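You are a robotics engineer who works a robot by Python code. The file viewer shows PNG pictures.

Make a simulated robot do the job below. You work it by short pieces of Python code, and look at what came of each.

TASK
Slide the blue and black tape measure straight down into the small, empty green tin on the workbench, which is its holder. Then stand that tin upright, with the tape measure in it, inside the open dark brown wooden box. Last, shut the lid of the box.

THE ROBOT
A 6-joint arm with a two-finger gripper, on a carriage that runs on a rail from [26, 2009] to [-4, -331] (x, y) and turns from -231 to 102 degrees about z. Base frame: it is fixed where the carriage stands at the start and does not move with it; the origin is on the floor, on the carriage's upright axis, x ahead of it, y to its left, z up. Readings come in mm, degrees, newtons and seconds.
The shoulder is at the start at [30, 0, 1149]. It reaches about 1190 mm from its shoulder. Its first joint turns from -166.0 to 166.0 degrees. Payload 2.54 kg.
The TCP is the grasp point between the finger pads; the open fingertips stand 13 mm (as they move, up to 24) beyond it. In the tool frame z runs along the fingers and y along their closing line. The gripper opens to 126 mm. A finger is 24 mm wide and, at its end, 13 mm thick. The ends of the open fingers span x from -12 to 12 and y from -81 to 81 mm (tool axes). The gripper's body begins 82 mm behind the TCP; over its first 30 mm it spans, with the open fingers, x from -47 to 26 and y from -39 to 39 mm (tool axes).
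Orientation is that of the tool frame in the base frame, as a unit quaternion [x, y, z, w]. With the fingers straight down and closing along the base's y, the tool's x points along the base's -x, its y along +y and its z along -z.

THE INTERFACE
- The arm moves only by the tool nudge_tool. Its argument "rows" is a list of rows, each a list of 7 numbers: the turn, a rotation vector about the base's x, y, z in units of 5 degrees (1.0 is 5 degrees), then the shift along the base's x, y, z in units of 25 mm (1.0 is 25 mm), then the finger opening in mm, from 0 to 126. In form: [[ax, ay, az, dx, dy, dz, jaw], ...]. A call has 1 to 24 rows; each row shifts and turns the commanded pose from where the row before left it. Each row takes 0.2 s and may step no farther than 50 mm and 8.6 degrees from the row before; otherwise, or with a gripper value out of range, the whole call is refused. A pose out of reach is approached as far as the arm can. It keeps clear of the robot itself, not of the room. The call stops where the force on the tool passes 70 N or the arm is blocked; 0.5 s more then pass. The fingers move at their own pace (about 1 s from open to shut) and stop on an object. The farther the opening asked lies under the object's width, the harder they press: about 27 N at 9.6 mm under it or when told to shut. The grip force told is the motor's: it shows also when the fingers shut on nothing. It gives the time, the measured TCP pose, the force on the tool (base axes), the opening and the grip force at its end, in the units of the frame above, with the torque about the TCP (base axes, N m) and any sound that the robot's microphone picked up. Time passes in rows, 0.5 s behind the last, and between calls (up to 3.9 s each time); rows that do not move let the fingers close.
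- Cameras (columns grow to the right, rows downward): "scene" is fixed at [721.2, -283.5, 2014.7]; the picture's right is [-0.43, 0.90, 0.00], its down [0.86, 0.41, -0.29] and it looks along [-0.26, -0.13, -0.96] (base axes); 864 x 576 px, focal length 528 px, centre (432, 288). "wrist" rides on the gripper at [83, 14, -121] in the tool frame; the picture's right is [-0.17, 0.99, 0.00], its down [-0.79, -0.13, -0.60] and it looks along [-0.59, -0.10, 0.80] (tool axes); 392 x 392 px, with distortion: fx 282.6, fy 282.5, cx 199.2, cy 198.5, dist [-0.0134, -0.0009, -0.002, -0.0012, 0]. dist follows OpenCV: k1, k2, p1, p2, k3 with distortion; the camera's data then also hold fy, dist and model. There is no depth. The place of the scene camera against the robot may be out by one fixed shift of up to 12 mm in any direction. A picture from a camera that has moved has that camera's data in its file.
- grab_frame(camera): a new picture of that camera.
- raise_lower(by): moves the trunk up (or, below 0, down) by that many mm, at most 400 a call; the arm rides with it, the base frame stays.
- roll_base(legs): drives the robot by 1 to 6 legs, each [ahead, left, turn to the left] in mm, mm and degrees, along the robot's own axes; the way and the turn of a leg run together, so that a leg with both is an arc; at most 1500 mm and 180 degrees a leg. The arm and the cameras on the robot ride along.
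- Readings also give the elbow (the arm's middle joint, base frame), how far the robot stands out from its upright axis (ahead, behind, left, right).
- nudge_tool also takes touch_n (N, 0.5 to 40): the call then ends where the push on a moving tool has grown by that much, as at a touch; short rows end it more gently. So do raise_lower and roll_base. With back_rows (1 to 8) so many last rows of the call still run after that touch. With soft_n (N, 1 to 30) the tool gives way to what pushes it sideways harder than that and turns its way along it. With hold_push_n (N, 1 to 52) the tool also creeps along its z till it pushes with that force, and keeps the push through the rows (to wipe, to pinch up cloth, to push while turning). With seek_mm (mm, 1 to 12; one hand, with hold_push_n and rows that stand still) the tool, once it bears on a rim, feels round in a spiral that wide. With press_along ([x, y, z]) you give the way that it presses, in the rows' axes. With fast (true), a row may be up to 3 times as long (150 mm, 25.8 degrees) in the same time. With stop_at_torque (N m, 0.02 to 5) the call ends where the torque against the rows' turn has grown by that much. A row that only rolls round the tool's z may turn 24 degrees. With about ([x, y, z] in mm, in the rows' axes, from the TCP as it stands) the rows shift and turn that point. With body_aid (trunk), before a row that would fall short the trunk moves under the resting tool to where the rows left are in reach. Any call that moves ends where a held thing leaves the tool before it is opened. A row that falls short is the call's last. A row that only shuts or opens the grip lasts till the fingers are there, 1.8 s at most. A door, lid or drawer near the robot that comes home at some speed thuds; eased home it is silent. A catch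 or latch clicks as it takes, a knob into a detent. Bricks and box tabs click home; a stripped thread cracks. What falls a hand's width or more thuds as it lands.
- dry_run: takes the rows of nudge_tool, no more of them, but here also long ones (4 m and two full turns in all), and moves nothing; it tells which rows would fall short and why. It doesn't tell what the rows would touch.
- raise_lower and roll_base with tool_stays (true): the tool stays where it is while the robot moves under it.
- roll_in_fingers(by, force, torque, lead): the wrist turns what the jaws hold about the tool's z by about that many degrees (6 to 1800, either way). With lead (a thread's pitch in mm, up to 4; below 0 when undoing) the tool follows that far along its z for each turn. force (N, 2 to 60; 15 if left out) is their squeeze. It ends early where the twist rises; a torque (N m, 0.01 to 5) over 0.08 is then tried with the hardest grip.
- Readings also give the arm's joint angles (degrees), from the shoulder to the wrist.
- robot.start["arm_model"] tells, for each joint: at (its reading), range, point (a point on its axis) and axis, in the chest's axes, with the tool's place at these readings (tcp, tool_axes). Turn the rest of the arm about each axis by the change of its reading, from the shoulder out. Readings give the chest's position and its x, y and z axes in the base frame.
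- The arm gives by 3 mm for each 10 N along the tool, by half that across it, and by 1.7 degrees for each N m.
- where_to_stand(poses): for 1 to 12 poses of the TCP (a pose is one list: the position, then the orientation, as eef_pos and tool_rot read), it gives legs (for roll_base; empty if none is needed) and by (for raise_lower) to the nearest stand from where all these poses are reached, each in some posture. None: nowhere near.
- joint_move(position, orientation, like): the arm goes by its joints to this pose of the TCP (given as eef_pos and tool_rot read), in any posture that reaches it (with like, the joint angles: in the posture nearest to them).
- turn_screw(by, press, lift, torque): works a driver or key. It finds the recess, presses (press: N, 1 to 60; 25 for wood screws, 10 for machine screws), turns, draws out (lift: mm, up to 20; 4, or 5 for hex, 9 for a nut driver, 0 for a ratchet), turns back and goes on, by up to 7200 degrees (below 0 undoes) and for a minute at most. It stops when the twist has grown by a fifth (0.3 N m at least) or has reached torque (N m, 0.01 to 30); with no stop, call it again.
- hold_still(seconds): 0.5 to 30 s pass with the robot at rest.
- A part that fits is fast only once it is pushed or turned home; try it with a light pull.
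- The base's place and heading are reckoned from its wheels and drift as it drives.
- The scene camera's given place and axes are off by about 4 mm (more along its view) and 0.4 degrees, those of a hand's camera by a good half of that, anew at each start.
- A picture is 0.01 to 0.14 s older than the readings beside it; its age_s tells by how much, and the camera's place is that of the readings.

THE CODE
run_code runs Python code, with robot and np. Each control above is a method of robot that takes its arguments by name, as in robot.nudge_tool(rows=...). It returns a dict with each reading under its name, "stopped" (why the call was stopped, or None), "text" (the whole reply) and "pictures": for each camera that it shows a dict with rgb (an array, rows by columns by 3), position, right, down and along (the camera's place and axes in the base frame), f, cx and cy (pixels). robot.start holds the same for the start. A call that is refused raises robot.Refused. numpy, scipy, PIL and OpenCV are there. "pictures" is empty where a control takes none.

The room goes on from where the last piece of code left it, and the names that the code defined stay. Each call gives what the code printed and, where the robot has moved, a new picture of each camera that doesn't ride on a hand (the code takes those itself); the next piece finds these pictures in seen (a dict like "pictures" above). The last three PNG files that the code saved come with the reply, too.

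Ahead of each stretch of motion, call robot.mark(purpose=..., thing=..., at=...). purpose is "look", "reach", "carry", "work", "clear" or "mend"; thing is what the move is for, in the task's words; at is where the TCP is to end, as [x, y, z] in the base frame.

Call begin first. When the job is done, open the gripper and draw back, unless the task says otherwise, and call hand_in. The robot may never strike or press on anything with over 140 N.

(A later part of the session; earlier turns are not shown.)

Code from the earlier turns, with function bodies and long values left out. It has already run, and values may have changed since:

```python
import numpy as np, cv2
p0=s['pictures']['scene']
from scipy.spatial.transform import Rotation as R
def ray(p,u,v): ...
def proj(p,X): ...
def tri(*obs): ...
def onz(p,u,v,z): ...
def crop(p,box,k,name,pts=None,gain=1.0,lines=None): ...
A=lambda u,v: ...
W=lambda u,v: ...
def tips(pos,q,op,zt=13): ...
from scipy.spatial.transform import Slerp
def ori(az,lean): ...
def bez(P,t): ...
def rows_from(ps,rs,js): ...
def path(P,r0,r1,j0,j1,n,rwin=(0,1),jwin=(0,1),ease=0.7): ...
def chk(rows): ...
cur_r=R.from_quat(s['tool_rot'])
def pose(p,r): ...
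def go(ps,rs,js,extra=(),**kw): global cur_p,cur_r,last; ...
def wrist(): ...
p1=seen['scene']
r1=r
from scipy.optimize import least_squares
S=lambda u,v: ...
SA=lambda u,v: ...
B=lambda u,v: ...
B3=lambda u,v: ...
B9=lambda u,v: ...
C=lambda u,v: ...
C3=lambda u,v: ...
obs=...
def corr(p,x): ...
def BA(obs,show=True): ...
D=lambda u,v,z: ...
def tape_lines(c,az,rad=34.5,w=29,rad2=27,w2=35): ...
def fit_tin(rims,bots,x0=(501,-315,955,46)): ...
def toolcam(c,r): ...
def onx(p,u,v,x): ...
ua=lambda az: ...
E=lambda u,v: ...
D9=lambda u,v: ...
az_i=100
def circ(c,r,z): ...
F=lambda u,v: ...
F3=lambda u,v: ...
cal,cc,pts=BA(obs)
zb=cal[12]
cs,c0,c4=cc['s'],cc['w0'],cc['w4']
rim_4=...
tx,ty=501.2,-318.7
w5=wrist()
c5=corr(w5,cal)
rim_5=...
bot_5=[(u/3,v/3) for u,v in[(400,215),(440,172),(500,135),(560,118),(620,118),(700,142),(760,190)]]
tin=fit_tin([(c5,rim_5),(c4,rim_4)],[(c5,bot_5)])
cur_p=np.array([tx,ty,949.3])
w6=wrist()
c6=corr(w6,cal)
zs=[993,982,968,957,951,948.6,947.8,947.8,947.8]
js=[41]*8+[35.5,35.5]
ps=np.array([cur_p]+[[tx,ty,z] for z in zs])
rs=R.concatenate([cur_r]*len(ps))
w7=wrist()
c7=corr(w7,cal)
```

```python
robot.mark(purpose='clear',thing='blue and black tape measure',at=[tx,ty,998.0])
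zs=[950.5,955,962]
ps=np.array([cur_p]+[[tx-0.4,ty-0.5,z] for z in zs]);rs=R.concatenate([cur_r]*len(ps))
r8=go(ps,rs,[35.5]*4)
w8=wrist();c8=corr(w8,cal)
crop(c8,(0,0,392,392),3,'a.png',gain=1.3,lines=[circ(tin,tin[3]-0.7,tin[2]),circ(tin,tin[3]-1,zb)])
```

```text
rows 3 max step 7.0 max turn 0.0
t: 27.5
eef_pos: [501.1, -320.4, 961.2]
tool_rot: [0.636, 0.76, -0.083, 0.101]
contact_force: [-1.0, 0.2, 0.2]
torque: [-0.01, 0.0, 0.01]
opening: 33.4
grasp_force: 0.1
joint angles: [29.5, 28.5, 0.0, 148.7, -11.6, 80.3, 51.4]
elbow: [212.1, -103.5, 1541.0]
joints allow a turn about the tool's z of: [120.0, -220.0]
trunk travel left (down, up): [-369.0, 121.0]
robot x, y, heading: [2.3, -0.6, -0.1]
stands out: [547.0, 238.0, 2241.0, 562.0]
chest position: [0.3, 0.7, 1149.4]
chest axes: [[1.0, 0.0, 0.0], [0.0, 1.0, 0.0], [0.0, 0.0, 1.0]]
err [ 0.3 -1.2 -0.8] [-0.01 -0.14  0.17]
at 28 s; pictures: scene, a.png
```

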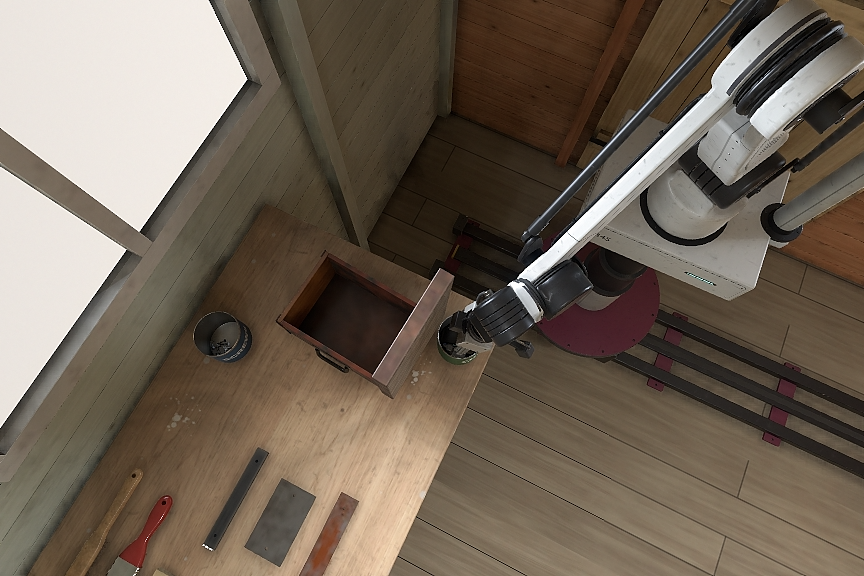

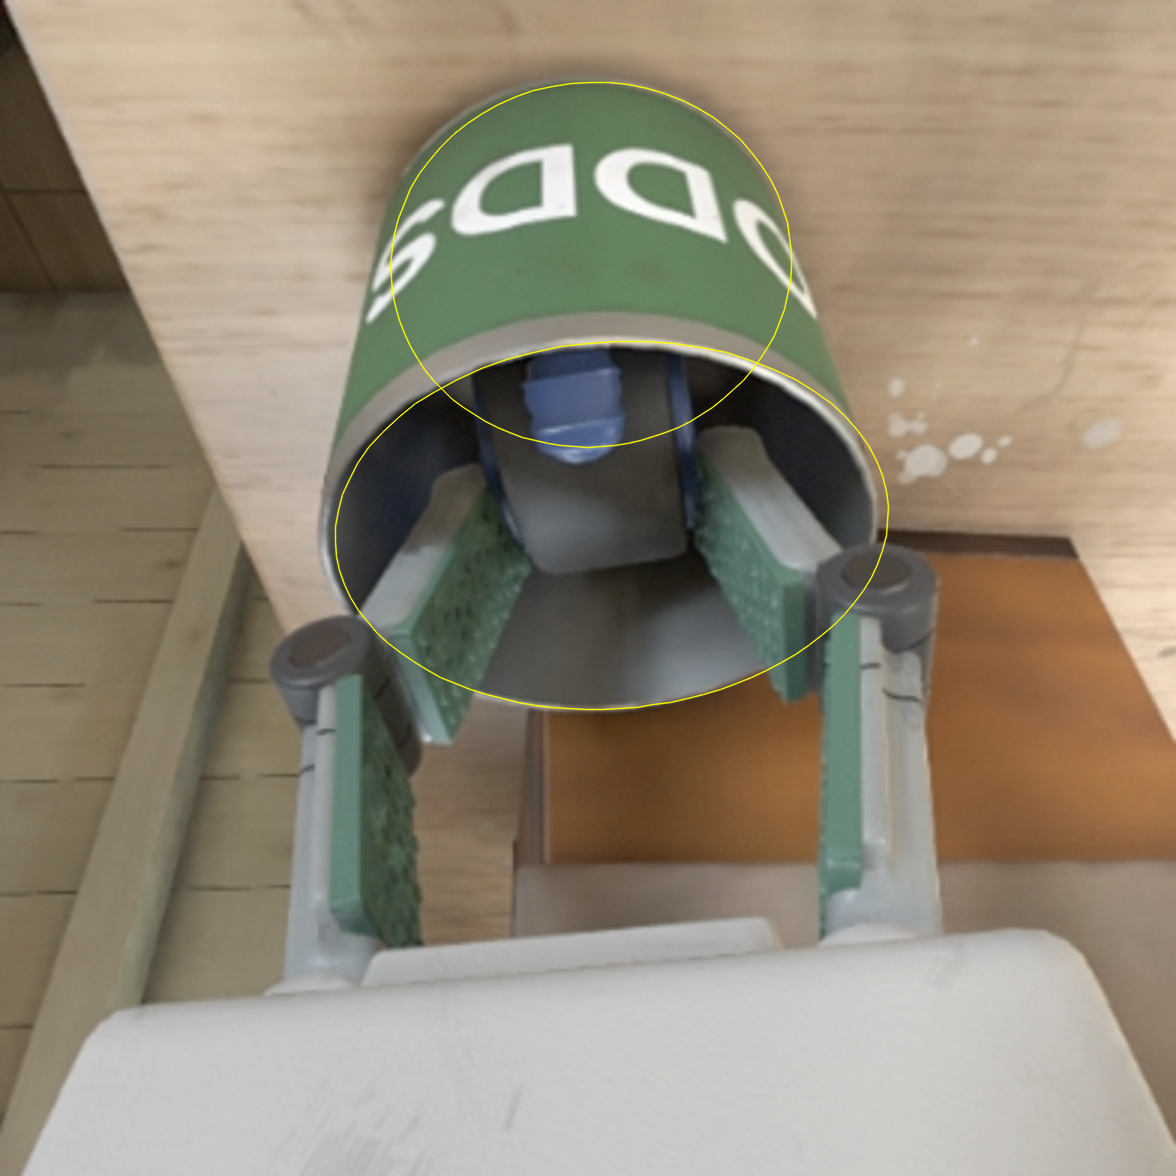

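```python
rim_8=[(u/3,v/3) for u,v in[(324,520),(335,478),(380,425),(440,383),(520,352),(600,341),(680,346),(760,370),(820,408),(860,455),(876,510),(335,585),(760,672),(680,700),(590,711),(500,700)]]
bot_8=[(u/3,v/3) for u,v in[(402,175),(440,128),(500,92),(580,78),(650,88),(720,120)]]
tin=fit_tin([(c8,rim_8)],[(c8,bot_8)],x0=tin)
Q=np.array([onz(c8,u,v,965.3)[:2] for u,v in rim_8])
o=least_squares(lambda x:np.linalg.norm(Q-x[:2],axis=1)-x[2],[504,-315,45]);print(o.x,o.fun.std())
tin=np.array([o.x[0],o.x[1],965.3,46.4])
assert np.linalg.norm(tin[:2]-[499.5,-317.6])<3
gt=np.array([tin[0],tin[1],950.])-2.0*ua(az_i)
robot.mark(purpose='reach',thing='green tin',at=gt.tolist())
zs=[973,986,995,999,999,993,980,965,954,950]
js=[35.5,39,39,39,70,116,116,116,116,116,116]
fr=[0,0,0.3,1,1,1,1,1,1,1]
ps=np.array([cur_p]+[[*(cur_p[:2]+(gt[:2]-cur_p[:2])*f),z] for z,f in zip(zs,fr)]);rs=R.concatenate([cur_r]*len(ps))
r9=go(ps,rs,js)
w9=wrist();c9=corr(w9,cal)
crop(c9,(0,0,392,392),3,'a.png',gain=1.3,lines=[circ(tin,tin[3]-0.7,tin[2]),circ(tin,tin[3]-1,zb)])
```

```text
tin [ 499.3 -317.7  965.3   46.7] [ 0.   0.3 -0.2 -0.1  0.2  0.2  0.2 -0.  -0.2 -0.2 -0.2 -0.4  0.4  0.2
  0.2 -0.5  0.2  0.3  0.2 -0.3 -0.4  0.3]
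[ 499.36889434 -317.70082635   45.96116684] 0.2562998602353581
rows 10 max step 15.0 max turn 0.0
t: 30.4
eef_pos: [499.1, -319.4, 949.2]
tool_rot: [0.637, 0.76, -0.083, 0.1]
contact_force: [0.1, 0.2, -0.5]
torque: [0.03, -0.01, 0.0]
opening: 114.9
grasp_force: 0.1
joint angles: [29.5, 30.1, 0.0, 150.6, -11.6, 80.4, 51.4]
elbow: [226.1, -109.5, 1537.8]
joints allow a turn about the tool's z of: [120.0, -220.0]
trunk travel left (down, up): [-369.0, 121.0]
robot x, y, heading: [2.3, -0.6, -0.1]
stands out: [576.0, 238.0, 2241.0, 562.0]
chest position: [0.3, 0.7, 1149.4]
chest axes: [[1.0, 0.0, 0.0], [0.0, 1.0, 0.0], [0.0, 0.0, 1.0]]
err [-0.6  0.3 -0.8] [ 0.08 -0.06  0.07]
at 30 s; pictures: scene, a.png
```

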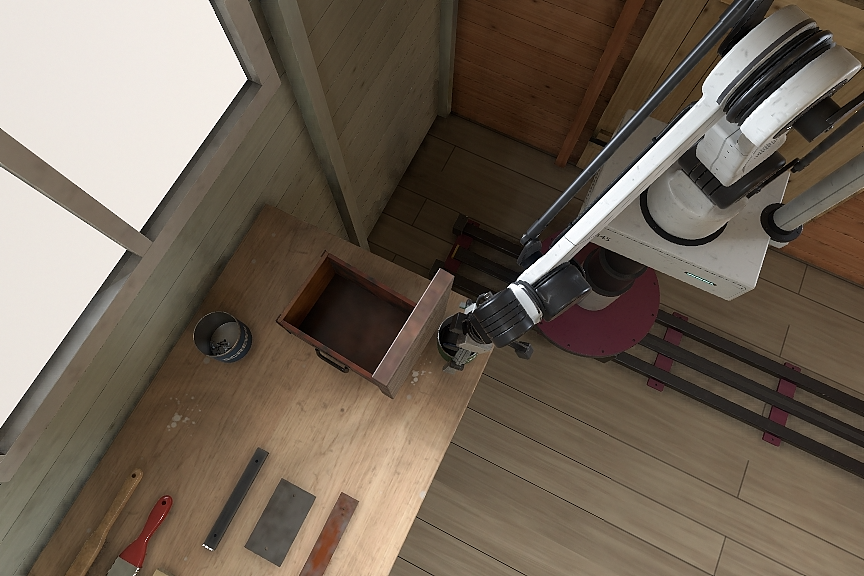

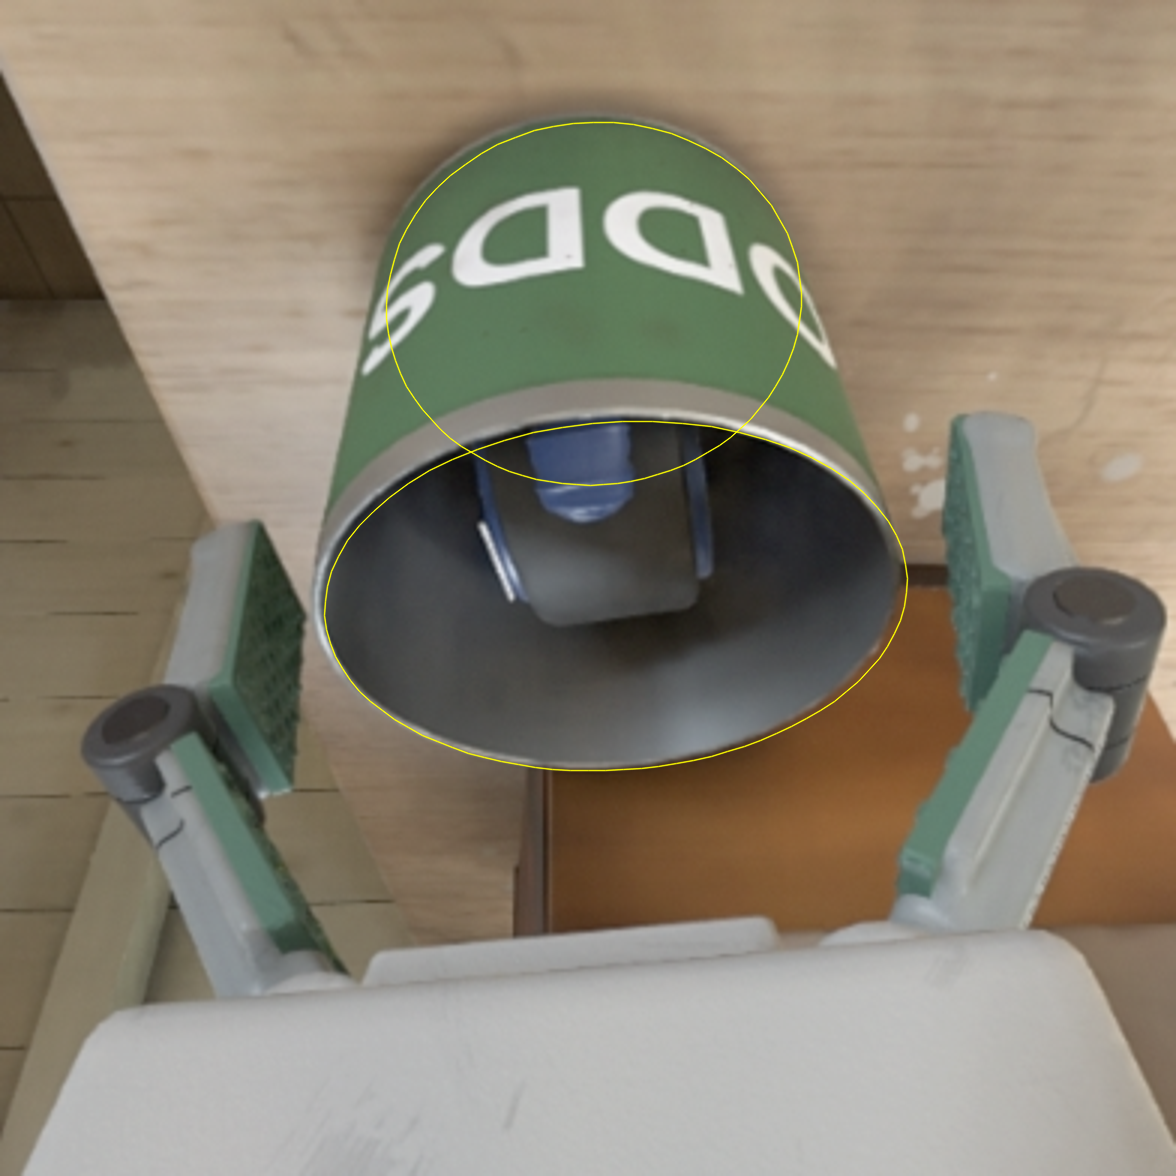

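```python
r10=robot.nudge_tool(rows=[[0,0,0,0,0,0,76]]);print(r10['text'])
w10=wrist();c10=corr(w10,cal)
crop(c10,(0,0,392,392),3,'a.png',gain=1.3,lines=[circ(tin,tin[3]-0.7,tin[2]),circ(tin,tin[3]-1,zb)])
# wrist bulk from hover picture
cp1=corr(p1,cal)
Rm=R.from_quat(r1['tool_rot']).as_matrix();wc=np.array(r1['eef_pos'])-235.7*Rm[:,2];el=np.array(r1['elbow'])
sh=np.array([30,0,1149.4]);rad=(wc-sh)*[1,1,0];rad/=np.linalg.norm(rad);lat=np.array([-rad[1],rad[0],0])
print('wc',wc)
for n,(u,v,z) in dict(m1=(1110,315,wc[2]+54),m2=(870,592,wc[2]+54),wr=(540,888,wc[2]),wr2=(748,690,wc[2]),wl=(310,660,wc[2]),wl2=(510,420,wc[2]+20),rod=(542,105,wc[2]+110),lev=(555,190,wc[2]+54),conn=(390,472,wc[2]-90)).items():
    X=onz(cp1,370+u/6,360+v/6,z)-wc;print(n,round(X@rad),round(X@lat))
# box
for n,(u,v) in dict(A=(84,326),Dh=(1052,258),Ch=(1038,812),B=(200,864),Ai=(130,353),Di=(1015,290),Ci=(1003,797),Bi=(228,843)).items():
    print(n,onz(c0,130+u/9,95+v/9,997.2).round(1))
for z in (885,890,895):
    print(z,onz(c0,130+272/9,95+660/9,z).round(1),onz(c0,130+962/9,95+622/9,z).round(1),onz(cs,250+428/5,220+265/5,z).round(1))
crop(c9,(280,160,392,330),7,'b.png',gain=1.3)
```

```text
t: 31.2
eef_pos: [499.1, -319.6, 949.4]
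tool_rot: [0.637, 0.76, -0.083, 0.1]
contact_force: [0.8, 0.1, -0.5]
mean force: [0.29, -0.1, 0.05]
torque: [0.03, -0.02, -0.01]
opening: 91.0
grasp_force: 26.5
joint angles: [29.5, 30.0, 0.0, 150.6, -11.5, 80.3, 51.4]
elbow: [226.1, -109.5, 1537.8]
joints allow a turn about the tool's z of: [120.0, -220.0]
trunk travel left (down, up): [-369.0, 121.0]
robot x, y, heading: [2.3, -0.6, -0.1]
stands out: [563.0, 237.0, 2241.0, 562.0]
chest position: [0.3, 0.7, 1149.4]
chest axes: [[1.0, 0.0, 0.0], [0.0, 1.0, 0.0], [0.0, 0.0, 1.0]]
wc [ 727.77155304 -235.35552132 1266.57698247]
m1 -134 39
m2 -58 40
wr 32 36
wr2 -29 41
wl 34 -32
wl2 -33 -36
rod -75 -74
lev -72 -62
conn -9 -48
A [ 465.9 -634.6  997.2]
Dh [ 488.3 -389.1  997.2]
Ch [ 656.4 -404.1  997.2]
B [ 634.3 -649.8  997.2]
Ai [ 474.9 -625.   997.2]
Di [ 495.3 -398.9  997.2]
Ci [ 649.5 -413.8  997.2]
Bi [ 628.3 -639.7  997.2]
885 [ 632.8 -640.3  885. ] [ 655.9 -414.4  885. ] [ 472.9 -630.5  885. ]
890 [ 630. -639.  890.] [ 652.9 -414.6  890. ] [ 474.1 -628.9  890. ]
895 [ 627.2 -637.8  895. ] [ 650.  -414.9  895. ] [ 475.2 -627.4  895. ]
at 31 s; pictures: scene, a.png, b.png
```

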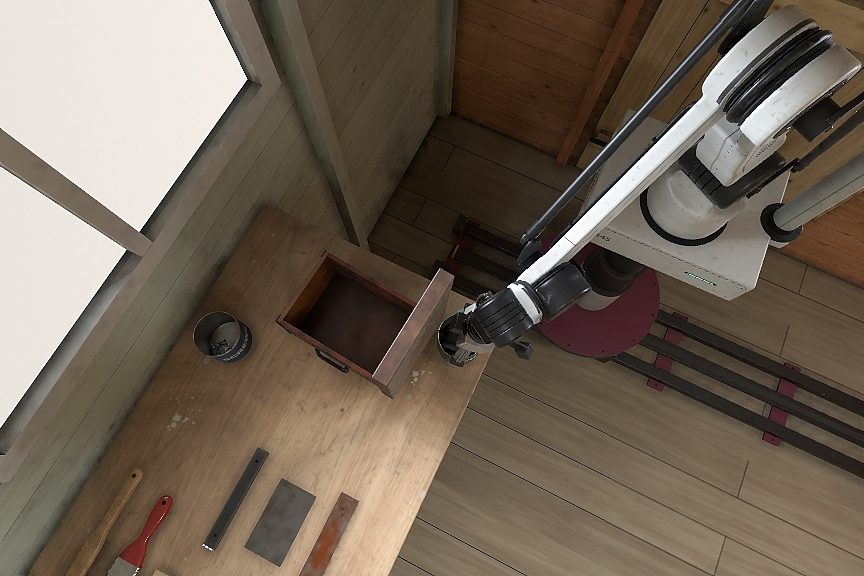

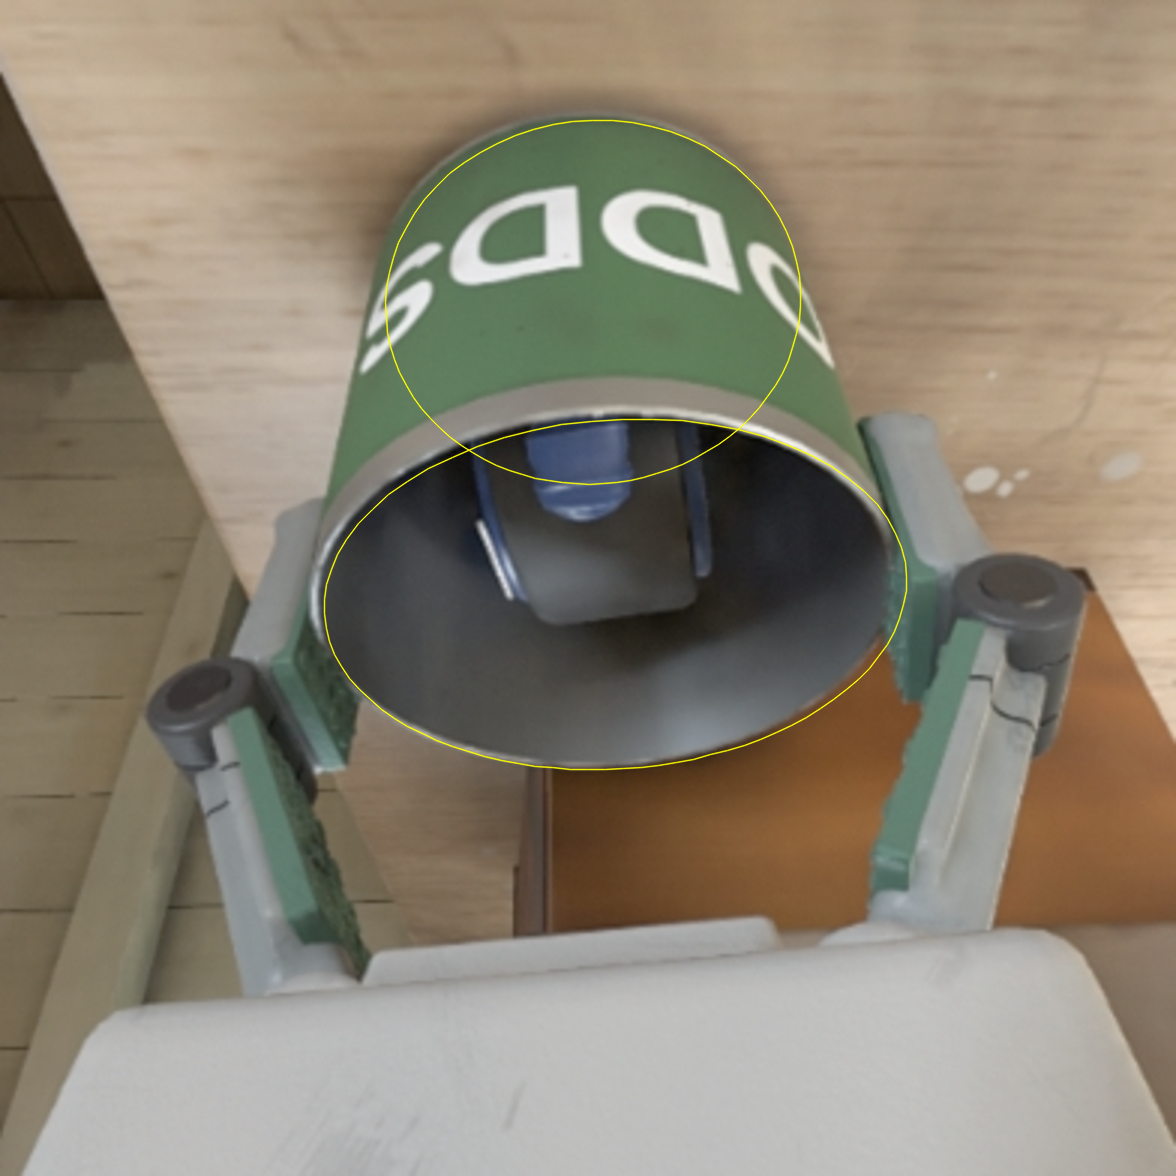

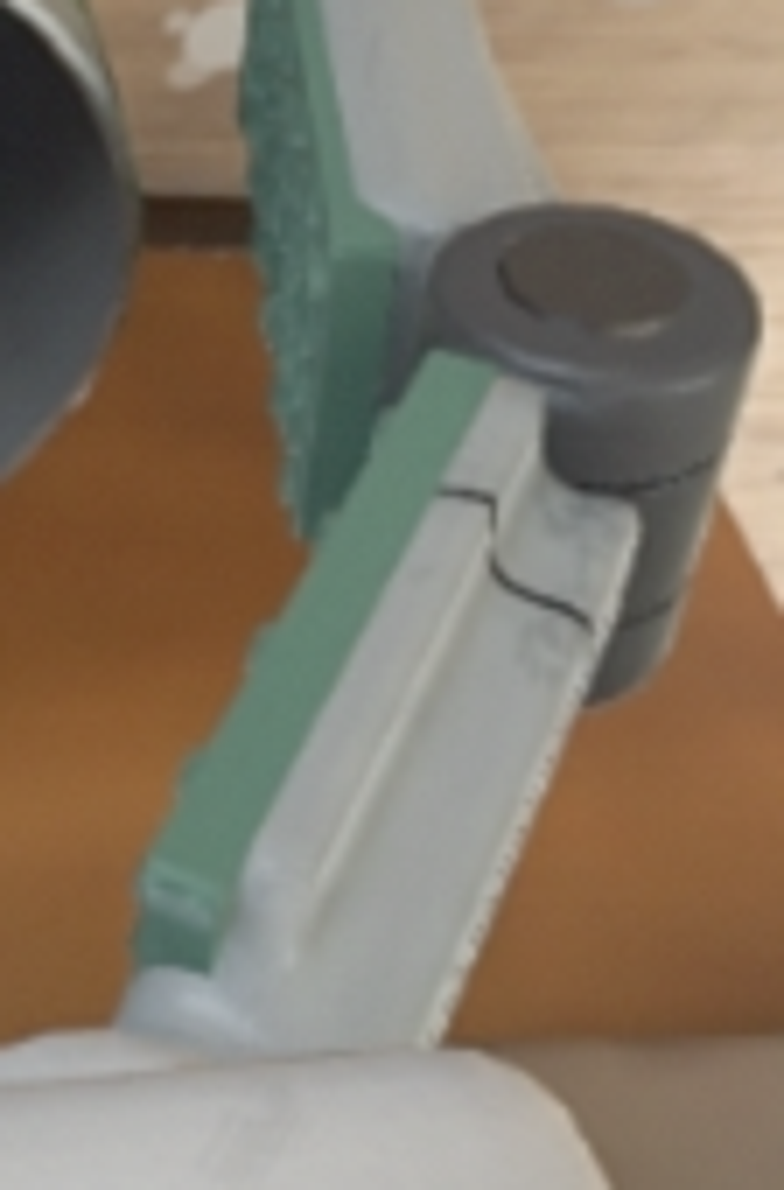

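```python
from scipy.interpolate import CubicSpline
ex=ua(-5.15);ey=ua(84.85);ez=np.array([0,0,1.])
bc=np.array([561.3,-519.4,0])
Mb=np.stack([ex,ey,ez],1)
tob=lambda X:(np.atleast_2d(X)-bc)@Mb
print({n:tob(pts[n])[0].round(1) for n in('lid1','lid2','lid3','lid4','rimA','rimB')})
def dbox(Q,lo,hi): return np.linalg.norm(np.maximum(np.maximum(np.array(lo)-Q,Q-np.array(hi)),0),axis=1).min()
def grid(lo,hi,n=4): return np.array(np.meshgrid(*[np.linspace(a,b,n) for a,b in zip(lo,hi)])).reshape(3,-1).T
def hand_pts(op):
    return np.vstack([grid([-15,op/2,-42],[15,op/2+19,20]),grid([-15,-op/2-19,-42],[15,-op/2,20]),grid([-47,-39,-150],[26,39,-82]),grid([-45,-48,-275],[45,48,-150]),grid([60,-8,-150],[108,36,-105])])
def arm_pts(p,r):
    wc=p-235.7*r.as_matrix()[:,2];d=wc-sh;rr=np.hypot(d[0],d[1]);rad=np.array([d[0],d[1],0])/rr;lat=np.array([-rad[1],rad[0],0])
    L=np.hypot(rr,d[2]);a=np.arctan2(d[2],rr)+np.arccos((447**2+L*L-508.6**2)/(2*447*L));el=sh+447*(np.cos(a)*rad+np.sin(a)*ez)
    f=(wc-el)/508.6;up=np.cross(f,lat)
    return np.array([el+f*t+lat*l+up*h for t in np.linspace(0,540,28) for l in((-75,0,42) if t<460 else(-40,0,42)) for h in(-45,0,45)])
def spline_path(Wp,r0,r1,j0,j1,n,rwin=(0,1),jwin=(0,1),ease=0.9):
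    Wp=np.array(Wp,float);d=np.r_[0,np.cumsum(np.linalg.norm(np.diff(Wp,axis=0),axis=1))];cs_=CubicSpline(d/d[-1],Wp,bc_type='natural')
    u=np.linspace(0,1,n+1);u=(1-ease)*u+ease*(3*u*u-2*u**3)
    rs=Slerp([0,1],R.concatenate([r0,r1]))(np.clip((u-rwin[0])/(rwin[1]-rwin[0]),0,1))
    return cs_(u),rs,j0+(j1-j0)*np.clip((u-jwin[0])/(jwin[1]-jwin[0]),0,1)
rb=ori(172,15)
place=bc-4*ex-12*ey-2*ua(172)
Wp=[cur_p,cur_p+[-5,6,20],[462,-305,1025],[405,-345,1075],[420,-445,1098],[500,-512,1102],place+[-8,3,1093],place+[0,0,1078]]
ps,rs,js=spline_path(Wp,cur_r,rb,76,76,22,rwin=(0.13,0.9))
for i in range(len(ps)):
    H=tob(rs[i].apply(hand_pts(92))+ps[i]);T=tob(np.vstack([circ(ps[i]+2*rs[i].as_matrix()[:,0],46.5,ps[i][2]+dz) for dz in(-67,-40,-10,16)]));Ar=tob(arm_pts(ps[i],rs[i]))
    lid=([-94,127,1000],[95,160,1262]);box=([-86,-125,880],[86,125,998])
    print(ps[i].round(0),'lid',[round(dbox(Q,*lid)) for Q in(H,T,Ar)],'box',[round(dbox(Q,*box)) for Q in(H,T)])
print('at place: arm-lid',dbox(tob(arm_pts(place+[0,0,958],rb)),*lid))
rows=rows_from(ps,rs,js);chk(rows);print(robot.dry_run(rows=rows+[[0,0,0,0,0,-5,76]])['text'])
```

```text
{'lid1': array([ -91.7,  135.3, 1258.5]), 'lid2': array([ -91.2,  159.3, 1258.3]), 'lid3': array([  94.6,  135.4, 1261.4]), 'lid4': array([  95.2,  158.9, 1259.2]), 'rimA': array([ -84.8, -123.2,  997.3]), 'rimB': array([  84.6, -122.7,  997.1])}
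[ 500. -320.  950.] lid [7, 34, 33] box [50, 24]
[ 499. -318.  954.] lid [8, 30, 35] box [51, 25]
[ 497. -316.  963.] lid [10, 21, 37] box [54, 27]
[ 493. -312.  975.] lid [13, 9, 40] box [59, 31]
[ 487. -308.  990.] lid [18, 0, 44] box [67, 34]
[ 476. -305. 1007.] lid [24, 2, 46] box [75, 38]
[ 462. -305. 1025.] lid [27, 6, 45] box [79, 41]
[ 443. -310. 1043.] lid [30, 12, 58] box [81, 44]
[ 423. -322. 1059.] lid [28, 21, 81] box [83, 46]
[ 407. -341. 1073.] lid [30, 30, 93] box [86, 48]
[ 400. -366. 1084.] lid [22, 36, 91] box [87, 49]
[ 401. -396. 1091.] lid [19, 33, 85] box [85, 47]
[ 410. -426. 1096.] lid [13, 34, 81] box [85, 42]
[ 425. -453. 1099.] lid [22, 41, 72] box [84, 35]
[ 442. -475. 1100.] lid [32, 51, 69] box [81, 35]
[ 462. -492. 1100.] lid [41, 62, 72] box [79, 35]
[ 485. -505. 1101.] lid [51, 73, 74] box [80, 36]
[ 508. -515. 1103.] lid [60, 81, 74] box [81, 38]
[ 529. -522. 1103.] lid [66, 86, 74] box [81, 38]
[ 544. -526. 1098.] lid [69, 89, 70] box [77, 33]
[ 552. -529. 1090.] lid [71, 91, 65] box [69, 25]
[ 556. -531. 1082.] lid [72, 92, 60] box [61, 17]
[ 558. -531. 1078.] lid [73, 93, 57] box [57, 13]
at place: arm-lid 36.299293248153056
rows 22 max step 31.7 max turn 6.1
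every row is in reach
at 31 s; pictures: scene
```

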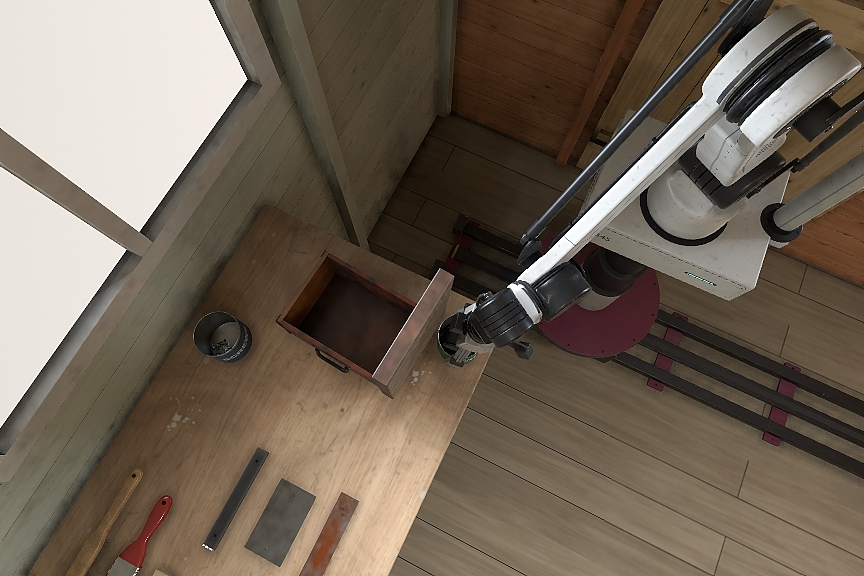

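```python
Wp=[cur_p,cur_p+[-8,9,17],[447,-297,1012],[390,-345,1068],[405,-450,1096],[495,-518,1101],place+[-12,2,1094],place+[0,0,1080]]
ps,rs,js=spline_path(Wp,cur_r,rb,76,76,22,rwin=(0.13,0.9))
mins=[]
for i in range(len(ps)):
    H=tob(rs[i].apply(hand_pts(92))+ps[i]);T=tob(np.vstack([circ(ps[i]+2*rs[i].as_matrix()[:,0],46.5,ps[i][2]+dz) for dz in(-67,-40,-10,16)]));Ar=tob(arm_pts(ps[i],rs[i]))
    mins.append([round(dbox(Q,*lid)) for Q in(H,T,Ar)]+[round(dbox(Q,*box)) for Q in(H,T)])
mins=np.array(mins);print(mins.T)
d=robot.dry_run(rows=rows_from(ps,rs,js))['text'];print(d)
if mins.min()>=6 and 'every row' in d:
    robot.mark(purpose='carry',thing='green tin with the tape measure',at=(place+[0,0,958]).tolist())
    r11=go(ps,rs,js)
    w11=wrist();c11=corr(w11,cal)
    def rect(a,b,z): return np.array([[-a,-b,z],[a,-b,z],[a,b,z],[-a,b,z],[-a,-b,z]])@Mb.T+bc
    crop(c11,(0,0,392,392),3,'a.png',gain=1.4,lines=[rect(84.6,123.2,997.2),rect(77,113.5,997.2),rect(77,113.5,892)])
```

```text
[[ 7  9 12 18 27 33 40 41 42 38 35 34 28 34 43 51 58 65 70 71 72 73 73]
 [34 30 22 11  6 13 22 30 38 46 50 48 50 55 62 70 79 86 89 91 92 92 93]
 [33 35 39 45 50 53 59 72 89 95 97 96 92 87 83 83 82 80 78 73 67 62 58]
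 [50 52 58 66 77 81 83 84 86 88 87 87 87 86 83 79 79 80 81 77 70 63 59]
 [24 26 30 35 41 49 55 60 61 61 60 58 51 41 34 34 35 36 37 33 26 19 15]]
every row is in reach
rows 22 max step 32.5 max turn 6.1
t: 36.1
eef_pos: [557.3, -531.5, 1078.6]
tool_rot: [0.069, 0.989, -0.009, 0.128]
contact_force: [-0.1, -0.7, -2.5]
torque: [0.0, -0.02, 0.03]
opening: 91.0
grasp_force: 26.7
joint angles: [48.3, 33.9, 0.0, 121.3, 9.7, 78.7, -41.2]
elbow: [196.0, -184.8, 1521.7]
joints allow a turn about the tool's z of: [210.0, -130.0]
trunk travel left (down, up): [-369.0, 121.0]
robot x, y, heading: [2.3, -0.6, -0.1]
stands out: [582.0, 238.0, 2241.0, 596.0]
chest position: [0.4, 0.5, 1149.4]
chest axes: [[1.0, 0.0, -0.0001], [0.0, 1.0, 0.0001], [0.0001, -0.0001, 1.0]]
err [-0.9 -0.2 -1.4] [0.03 0.25 0.02]
at 36 s; pictures: scene, a.png
```

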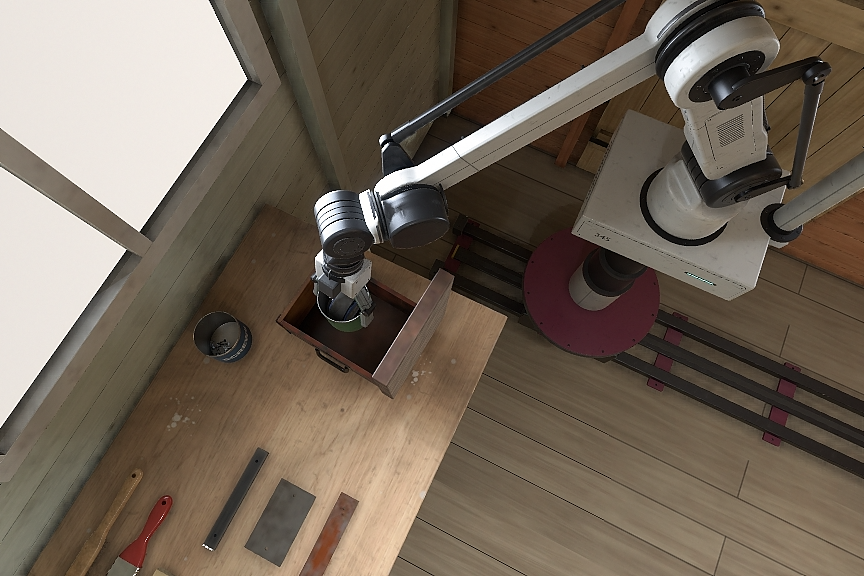

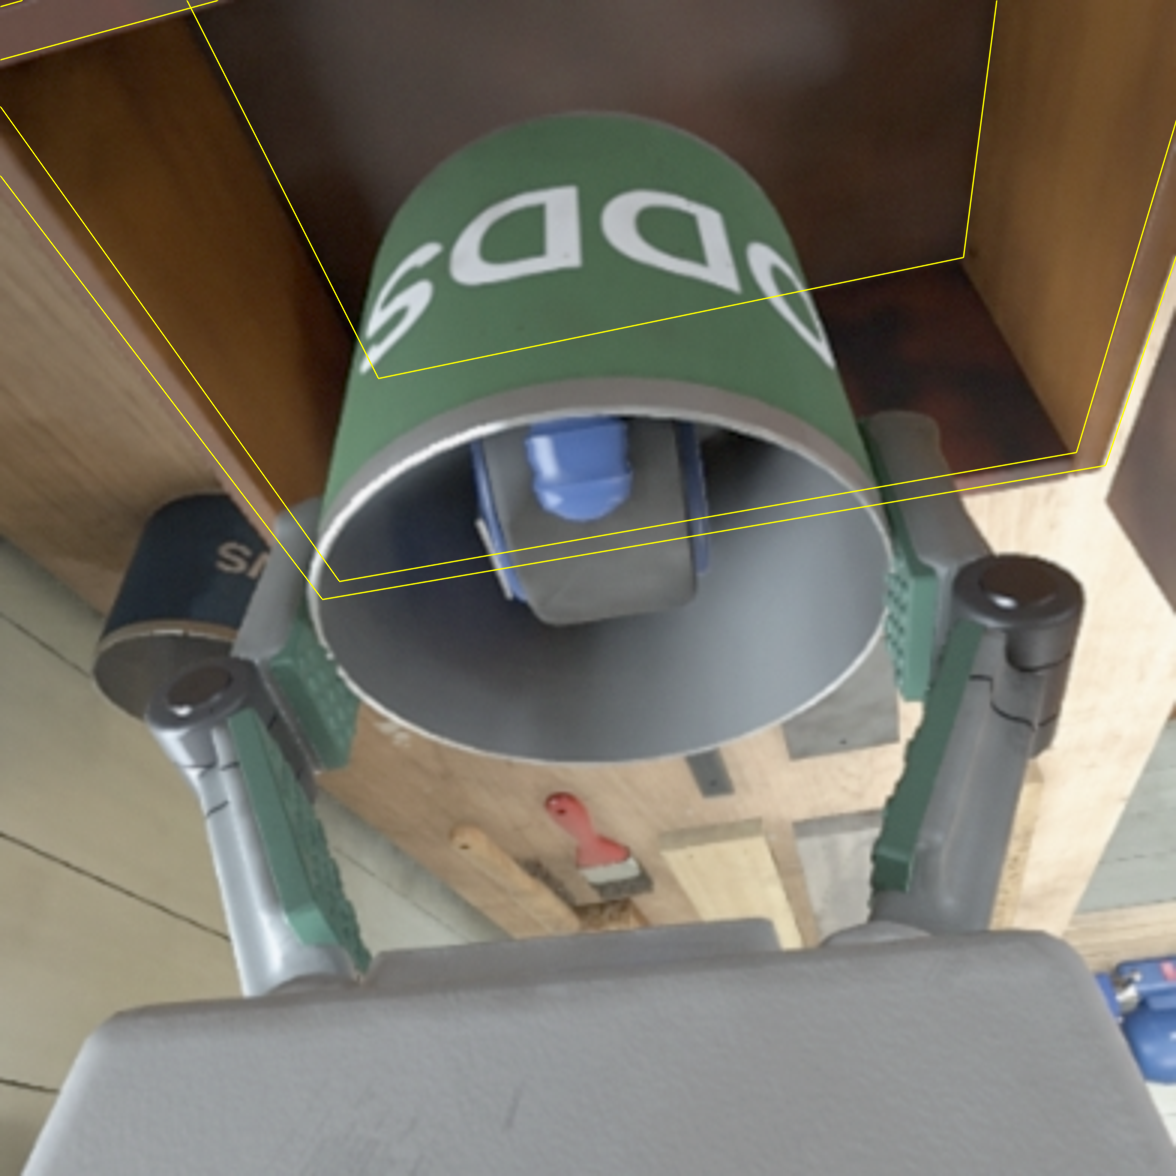

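```python
p11=seen['scene']
robot.mark(purpose='carry',thing='green tin with the tape measure',at=(place+[0,0,958]).tolist())
ra=go(*path([cur_p,place+[0,0,970]],cur_r,cur_r,76,76,7,ease=0.9))
if ra['stopped'] is None and ra['contact_force'][2]<0:
    zs=[966,963,961,959.5,958,956.5,955,953.5,952]
    ps=np.array([cur_p]+[place+[0,0,z] for z in zs]);rs=R.concatenate([cur_r]*len(ps))
    r12=go(ps,rs,[76]*len(ps),touch_n=4)
w12=wrist();c12=corr(w12,cal)
crop(c12,(0,0,392,392),3,'a.png',gain=1.4,lines=[rect(84.6,123.2,997.2)[1:3],rect(77,113.5,997.2)[1:3],rect(77,113.5,892)])
```

```text
rows 7 max step 22.6 max turn 0.0
t: 38.2
eef_pos: [558.5, -532.4, 969.8]
tool_rot: [0.069, 0.989, -0.009, 0.128]
contact_force: [-1.3, 0.2, -3.4]
torque: [-0.03, -0.02, -0.01]
opening: 91.0
grasp_force: 26.8
joint angles: [48.2, 42.3, 0.0, 133.2, 9.7, 78.7, -41.2]
elbow: [230.9, -223.7, 1480.2]
joints allow a turn about the tool's z of: [210.0, -130.0]
trunk travel left (down, up): [-369.0, 121.0]
robot x, y, heading: [2.3, -0.6, -0.1]
stands out: [582.0, 238.0, 2241.0, 596.0]
chest position: [0.4, 0.6, 1149.4]
chest axes: [[1.0, 0.0, -0.0001], [0.0, 1.0, 0.0001], [0.0001, -0.0001, 1.0]]
err [ 0.3 -1.1 -0.2] [0.03 0.25 0.02]
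rows 9 max step 4.0 max turn 0.0
t: 40.0
eef_pos: [557.3, -531.8, 959.4]
tool_rot: [0.069, 0.989, -0.009, 0.129]
contact_force: [-0.2, 0.0, -2.2]
torque: [0.04, -0.01, 0.03]
opening: 91.0
grasp_force: 26.9
joint angles: [48.2, 43.2, 0.0, 134.2, 9.8, 78.7, -41.2]
elbow: [233.4, -227.5, 1475.7]
joints allow a turn about the tool's z of: [210.0, -130.0]
trunk travel left (down, up): [-369.0, 121.0]
robot x, y, heading: [2.3, -0.6, -0.1]
stands out: [583.0, 238.0, 2241.0, 596.0]
chest position: [0.4, 0.6, 1149.3]
chest axes: [[1.0, 0.0, -0.0001], [0.0, 1.0, 0.0001], [0.0001, -0.0001, 1.0]]
stopped in row 7: the force on the tool changed by as much as was asked; the commanded pose now lies on the row's line, as far along as the tool got
err [-0.9 -0.5  7.4] [0.02 0.14 0.02]
at 40 s; pictures: scene, a.png
```

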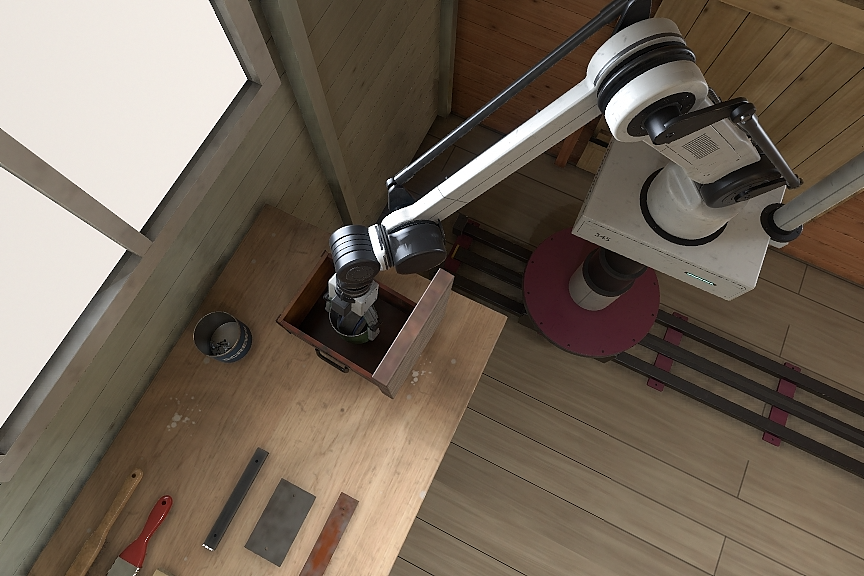

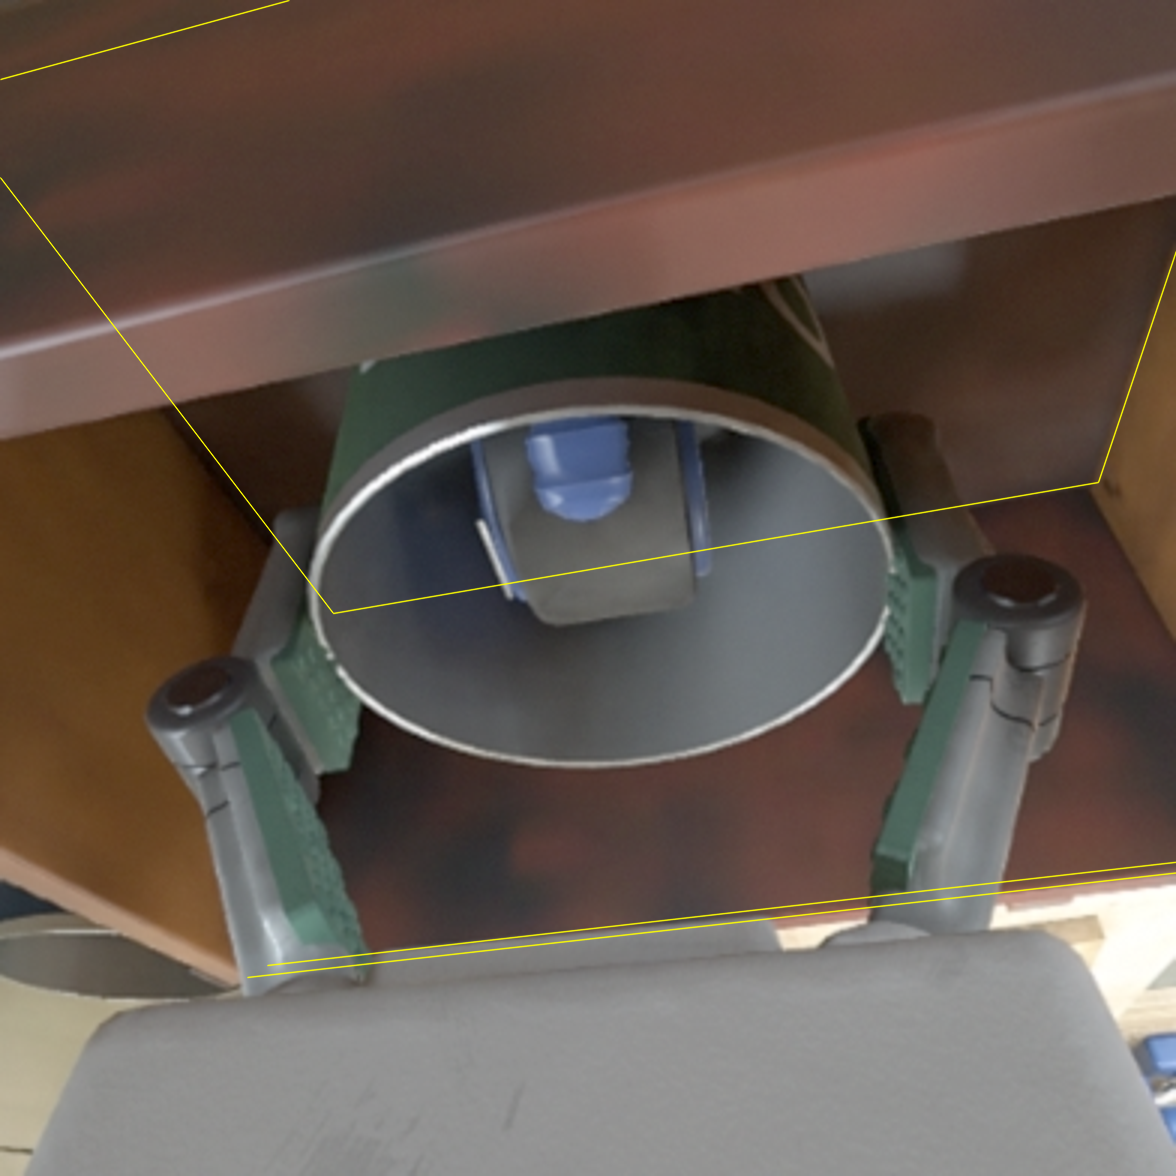

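```python
cur_p=place+[0,0,959.6]
def model(x):
    cx,cy,yaw,a,b,zr,wx,lw,yh,zh,th,L,T=x
    M=np.stack([ua(yaw),ua(yaw+90),ez],1);o=np.array([cx,cy,0])
    Bp=lambda X,Y,Z:o+M@np.array([X,Y,Z])
    t=np.radians(th)
    Lp=lambda X,l,h:Bp(X,yh-l*np.cos(t)+h*np.sin(t),zh+l*np.sin(t)+h*np.cos(t))
    return Bp,Lp
def fres(x):
    cx,cy,yaw,a,b,zr,wx,lw,yh,zh,th,L,T=x
    Bp,Lp=model(x);res=[]
    def pt(c,uv,X): res.extend(proj(c,X)[0]-uv)
    def ln(c,uvs,X1,X2):
        for u,v in uvs:
            o,d=ray(c,u/3,v/3);n=np.cross(X1-o,X2-o);n/=np.linalg.norm(n);e=(X2-X1)/np.linalg.norm(X2-X1)
            dist=np.linalg.norm(np.cross(X1-o,e));res.append(n@d*c['f']/np.hypot(1,1.5*c['f']/dist))
    pt(c0,B9(84,326)[1:],Bp(-a,-b,zr));pt(c0,B9(1052,258)[1:],Bp(-a,b,zr));pt(c0,B9(1038,812)[1:],Bp(a,b,zr));pt(c0,B9(200,864)[1:],Bp(a,-b,zr))
    pt(cs,SA(381,158)[1:],Bp(-a,-b,zr));pt(cs,SA(140,508)[1:],Bp(a,-b,zr))
    pt(c0,B9(1075,237)[1:],Lp(-lw,0,0));pt(c0,B9(1170,232)[1:],Lp(-lw,0,T))
    for n,X in dict(lid1=Lp(-lw,L,0),lid2=Lp(-lw,L,T),lid3=Lp(lw,L,0),lid4=Lp(lw,L,T)).items():
        for c,u,v in obs[n][0]: pt(cc[c],[u,v],X)
    pt(cs,SA(716,893)[1:],Lp(lw,0,T))
    pt(c11,[1107/3,497/3],Lp(lw,0,0));pt(c11,[1105/3,471/3],Bp(a,b,zr))
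    for c,uvs in[(c4,[(935,561),(1176,569)]),(c6,[(940,718),(1176,718)]),(c8,[(520,864),(1176,863)])]: ln(c,uvs,Lp(-lw,0,T),Lp(lw,0,T))
    for c,uvs in[(c4,[(497,660),(490,930)]),(c6,[(511,780),(510,930)]),(c8,[(514,900)])]: ln(c,uvs,Lp(-lw,0,T),Lp(-lw,L,T))
    ln(c12,[(0,357),(1176,75)],Bp(-a,-b,zr),Bp(-a,b,zr));ln(c12,[(0,440),(1176,199)],Bp(-a+wx,-b,zr),Bp(-a+wx,b,zr));ln(c12,[(780,932),(1176,885)],Bp(a,-b,zr),Bp(a,b,zr))
    ln(c11,[(0,67),(200,10)],Bp(-a+wx,-b,zr),Bp(-a+wx,b,zr))
    ln(c11,[(1176,310)],Lp(-lw,0,0),Lp(lw,0,0));ln(c11,[(1176,617)],Lp(lw,0,0),Lp(lw,L,0))
    ln(c4,[(985,420),(1055,560)],Bp(a,b,zb),Bp(a,b,zr))
    return np.array(res)
o=least_squares(fres,[561.3,-519.4,-5.15,84.6,123.2,997.5,8,93,128.5,1003,91.5,257,24],loss='soft_l1')
print(dict(zip('cx cy yaw a b zr wx lw yh zh th L T'.split(),o.x.round(1).tolist())));print(o.fun.round(1))
bx=o.x;Bp,Lp=model(bx)
crop(w11,(300,40,392,230),6,'a.png',gain=1.4)
crop(w8,(150,220,230,320),10,'b.png',gain=1.5)
crop(p0,(265,240,345,335),11,'c.png',gain=1.6)
```

```text
{'cx': 561.9, 'cy': -519.2, 'yaw': -5.4, 'a': 84.5, 'b': 122.8, 'zr': 998.7, 'wx': 7.9, 'lw': 93.6, 'yh': 125.2, 'zh': 1000.9, 'th': 92.1, 'L': 259.1, 'T': 24.4}
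[ 0.4  0.3  0.2  0.6 -0.2  0.7  0.1  0.3  0.3  0.1 -0.6 -0.4 -1.  -0.6
 -0.7 -0.9  0.4 -0.7  0.2  0.1  0.4 -0.7  0.7 -0.5 -0.5 -0.1 -0.7 -0.5
  0.3 -0.2 -0.3 -0.1 -0.2 -0.1  0.3 -0.1 -0.3 -0.   0.1 -0.   0.2 -0.2
 -0.6  0.   0.3  0.2  0.5  0.4  0.4  0.  -0.6 -0.3 -0.2  0.6  0.3  0.2
  0.2  0.2  0.9  0.7  0.7]
at 40 s; pictures: a.png, b.png, c.png
```

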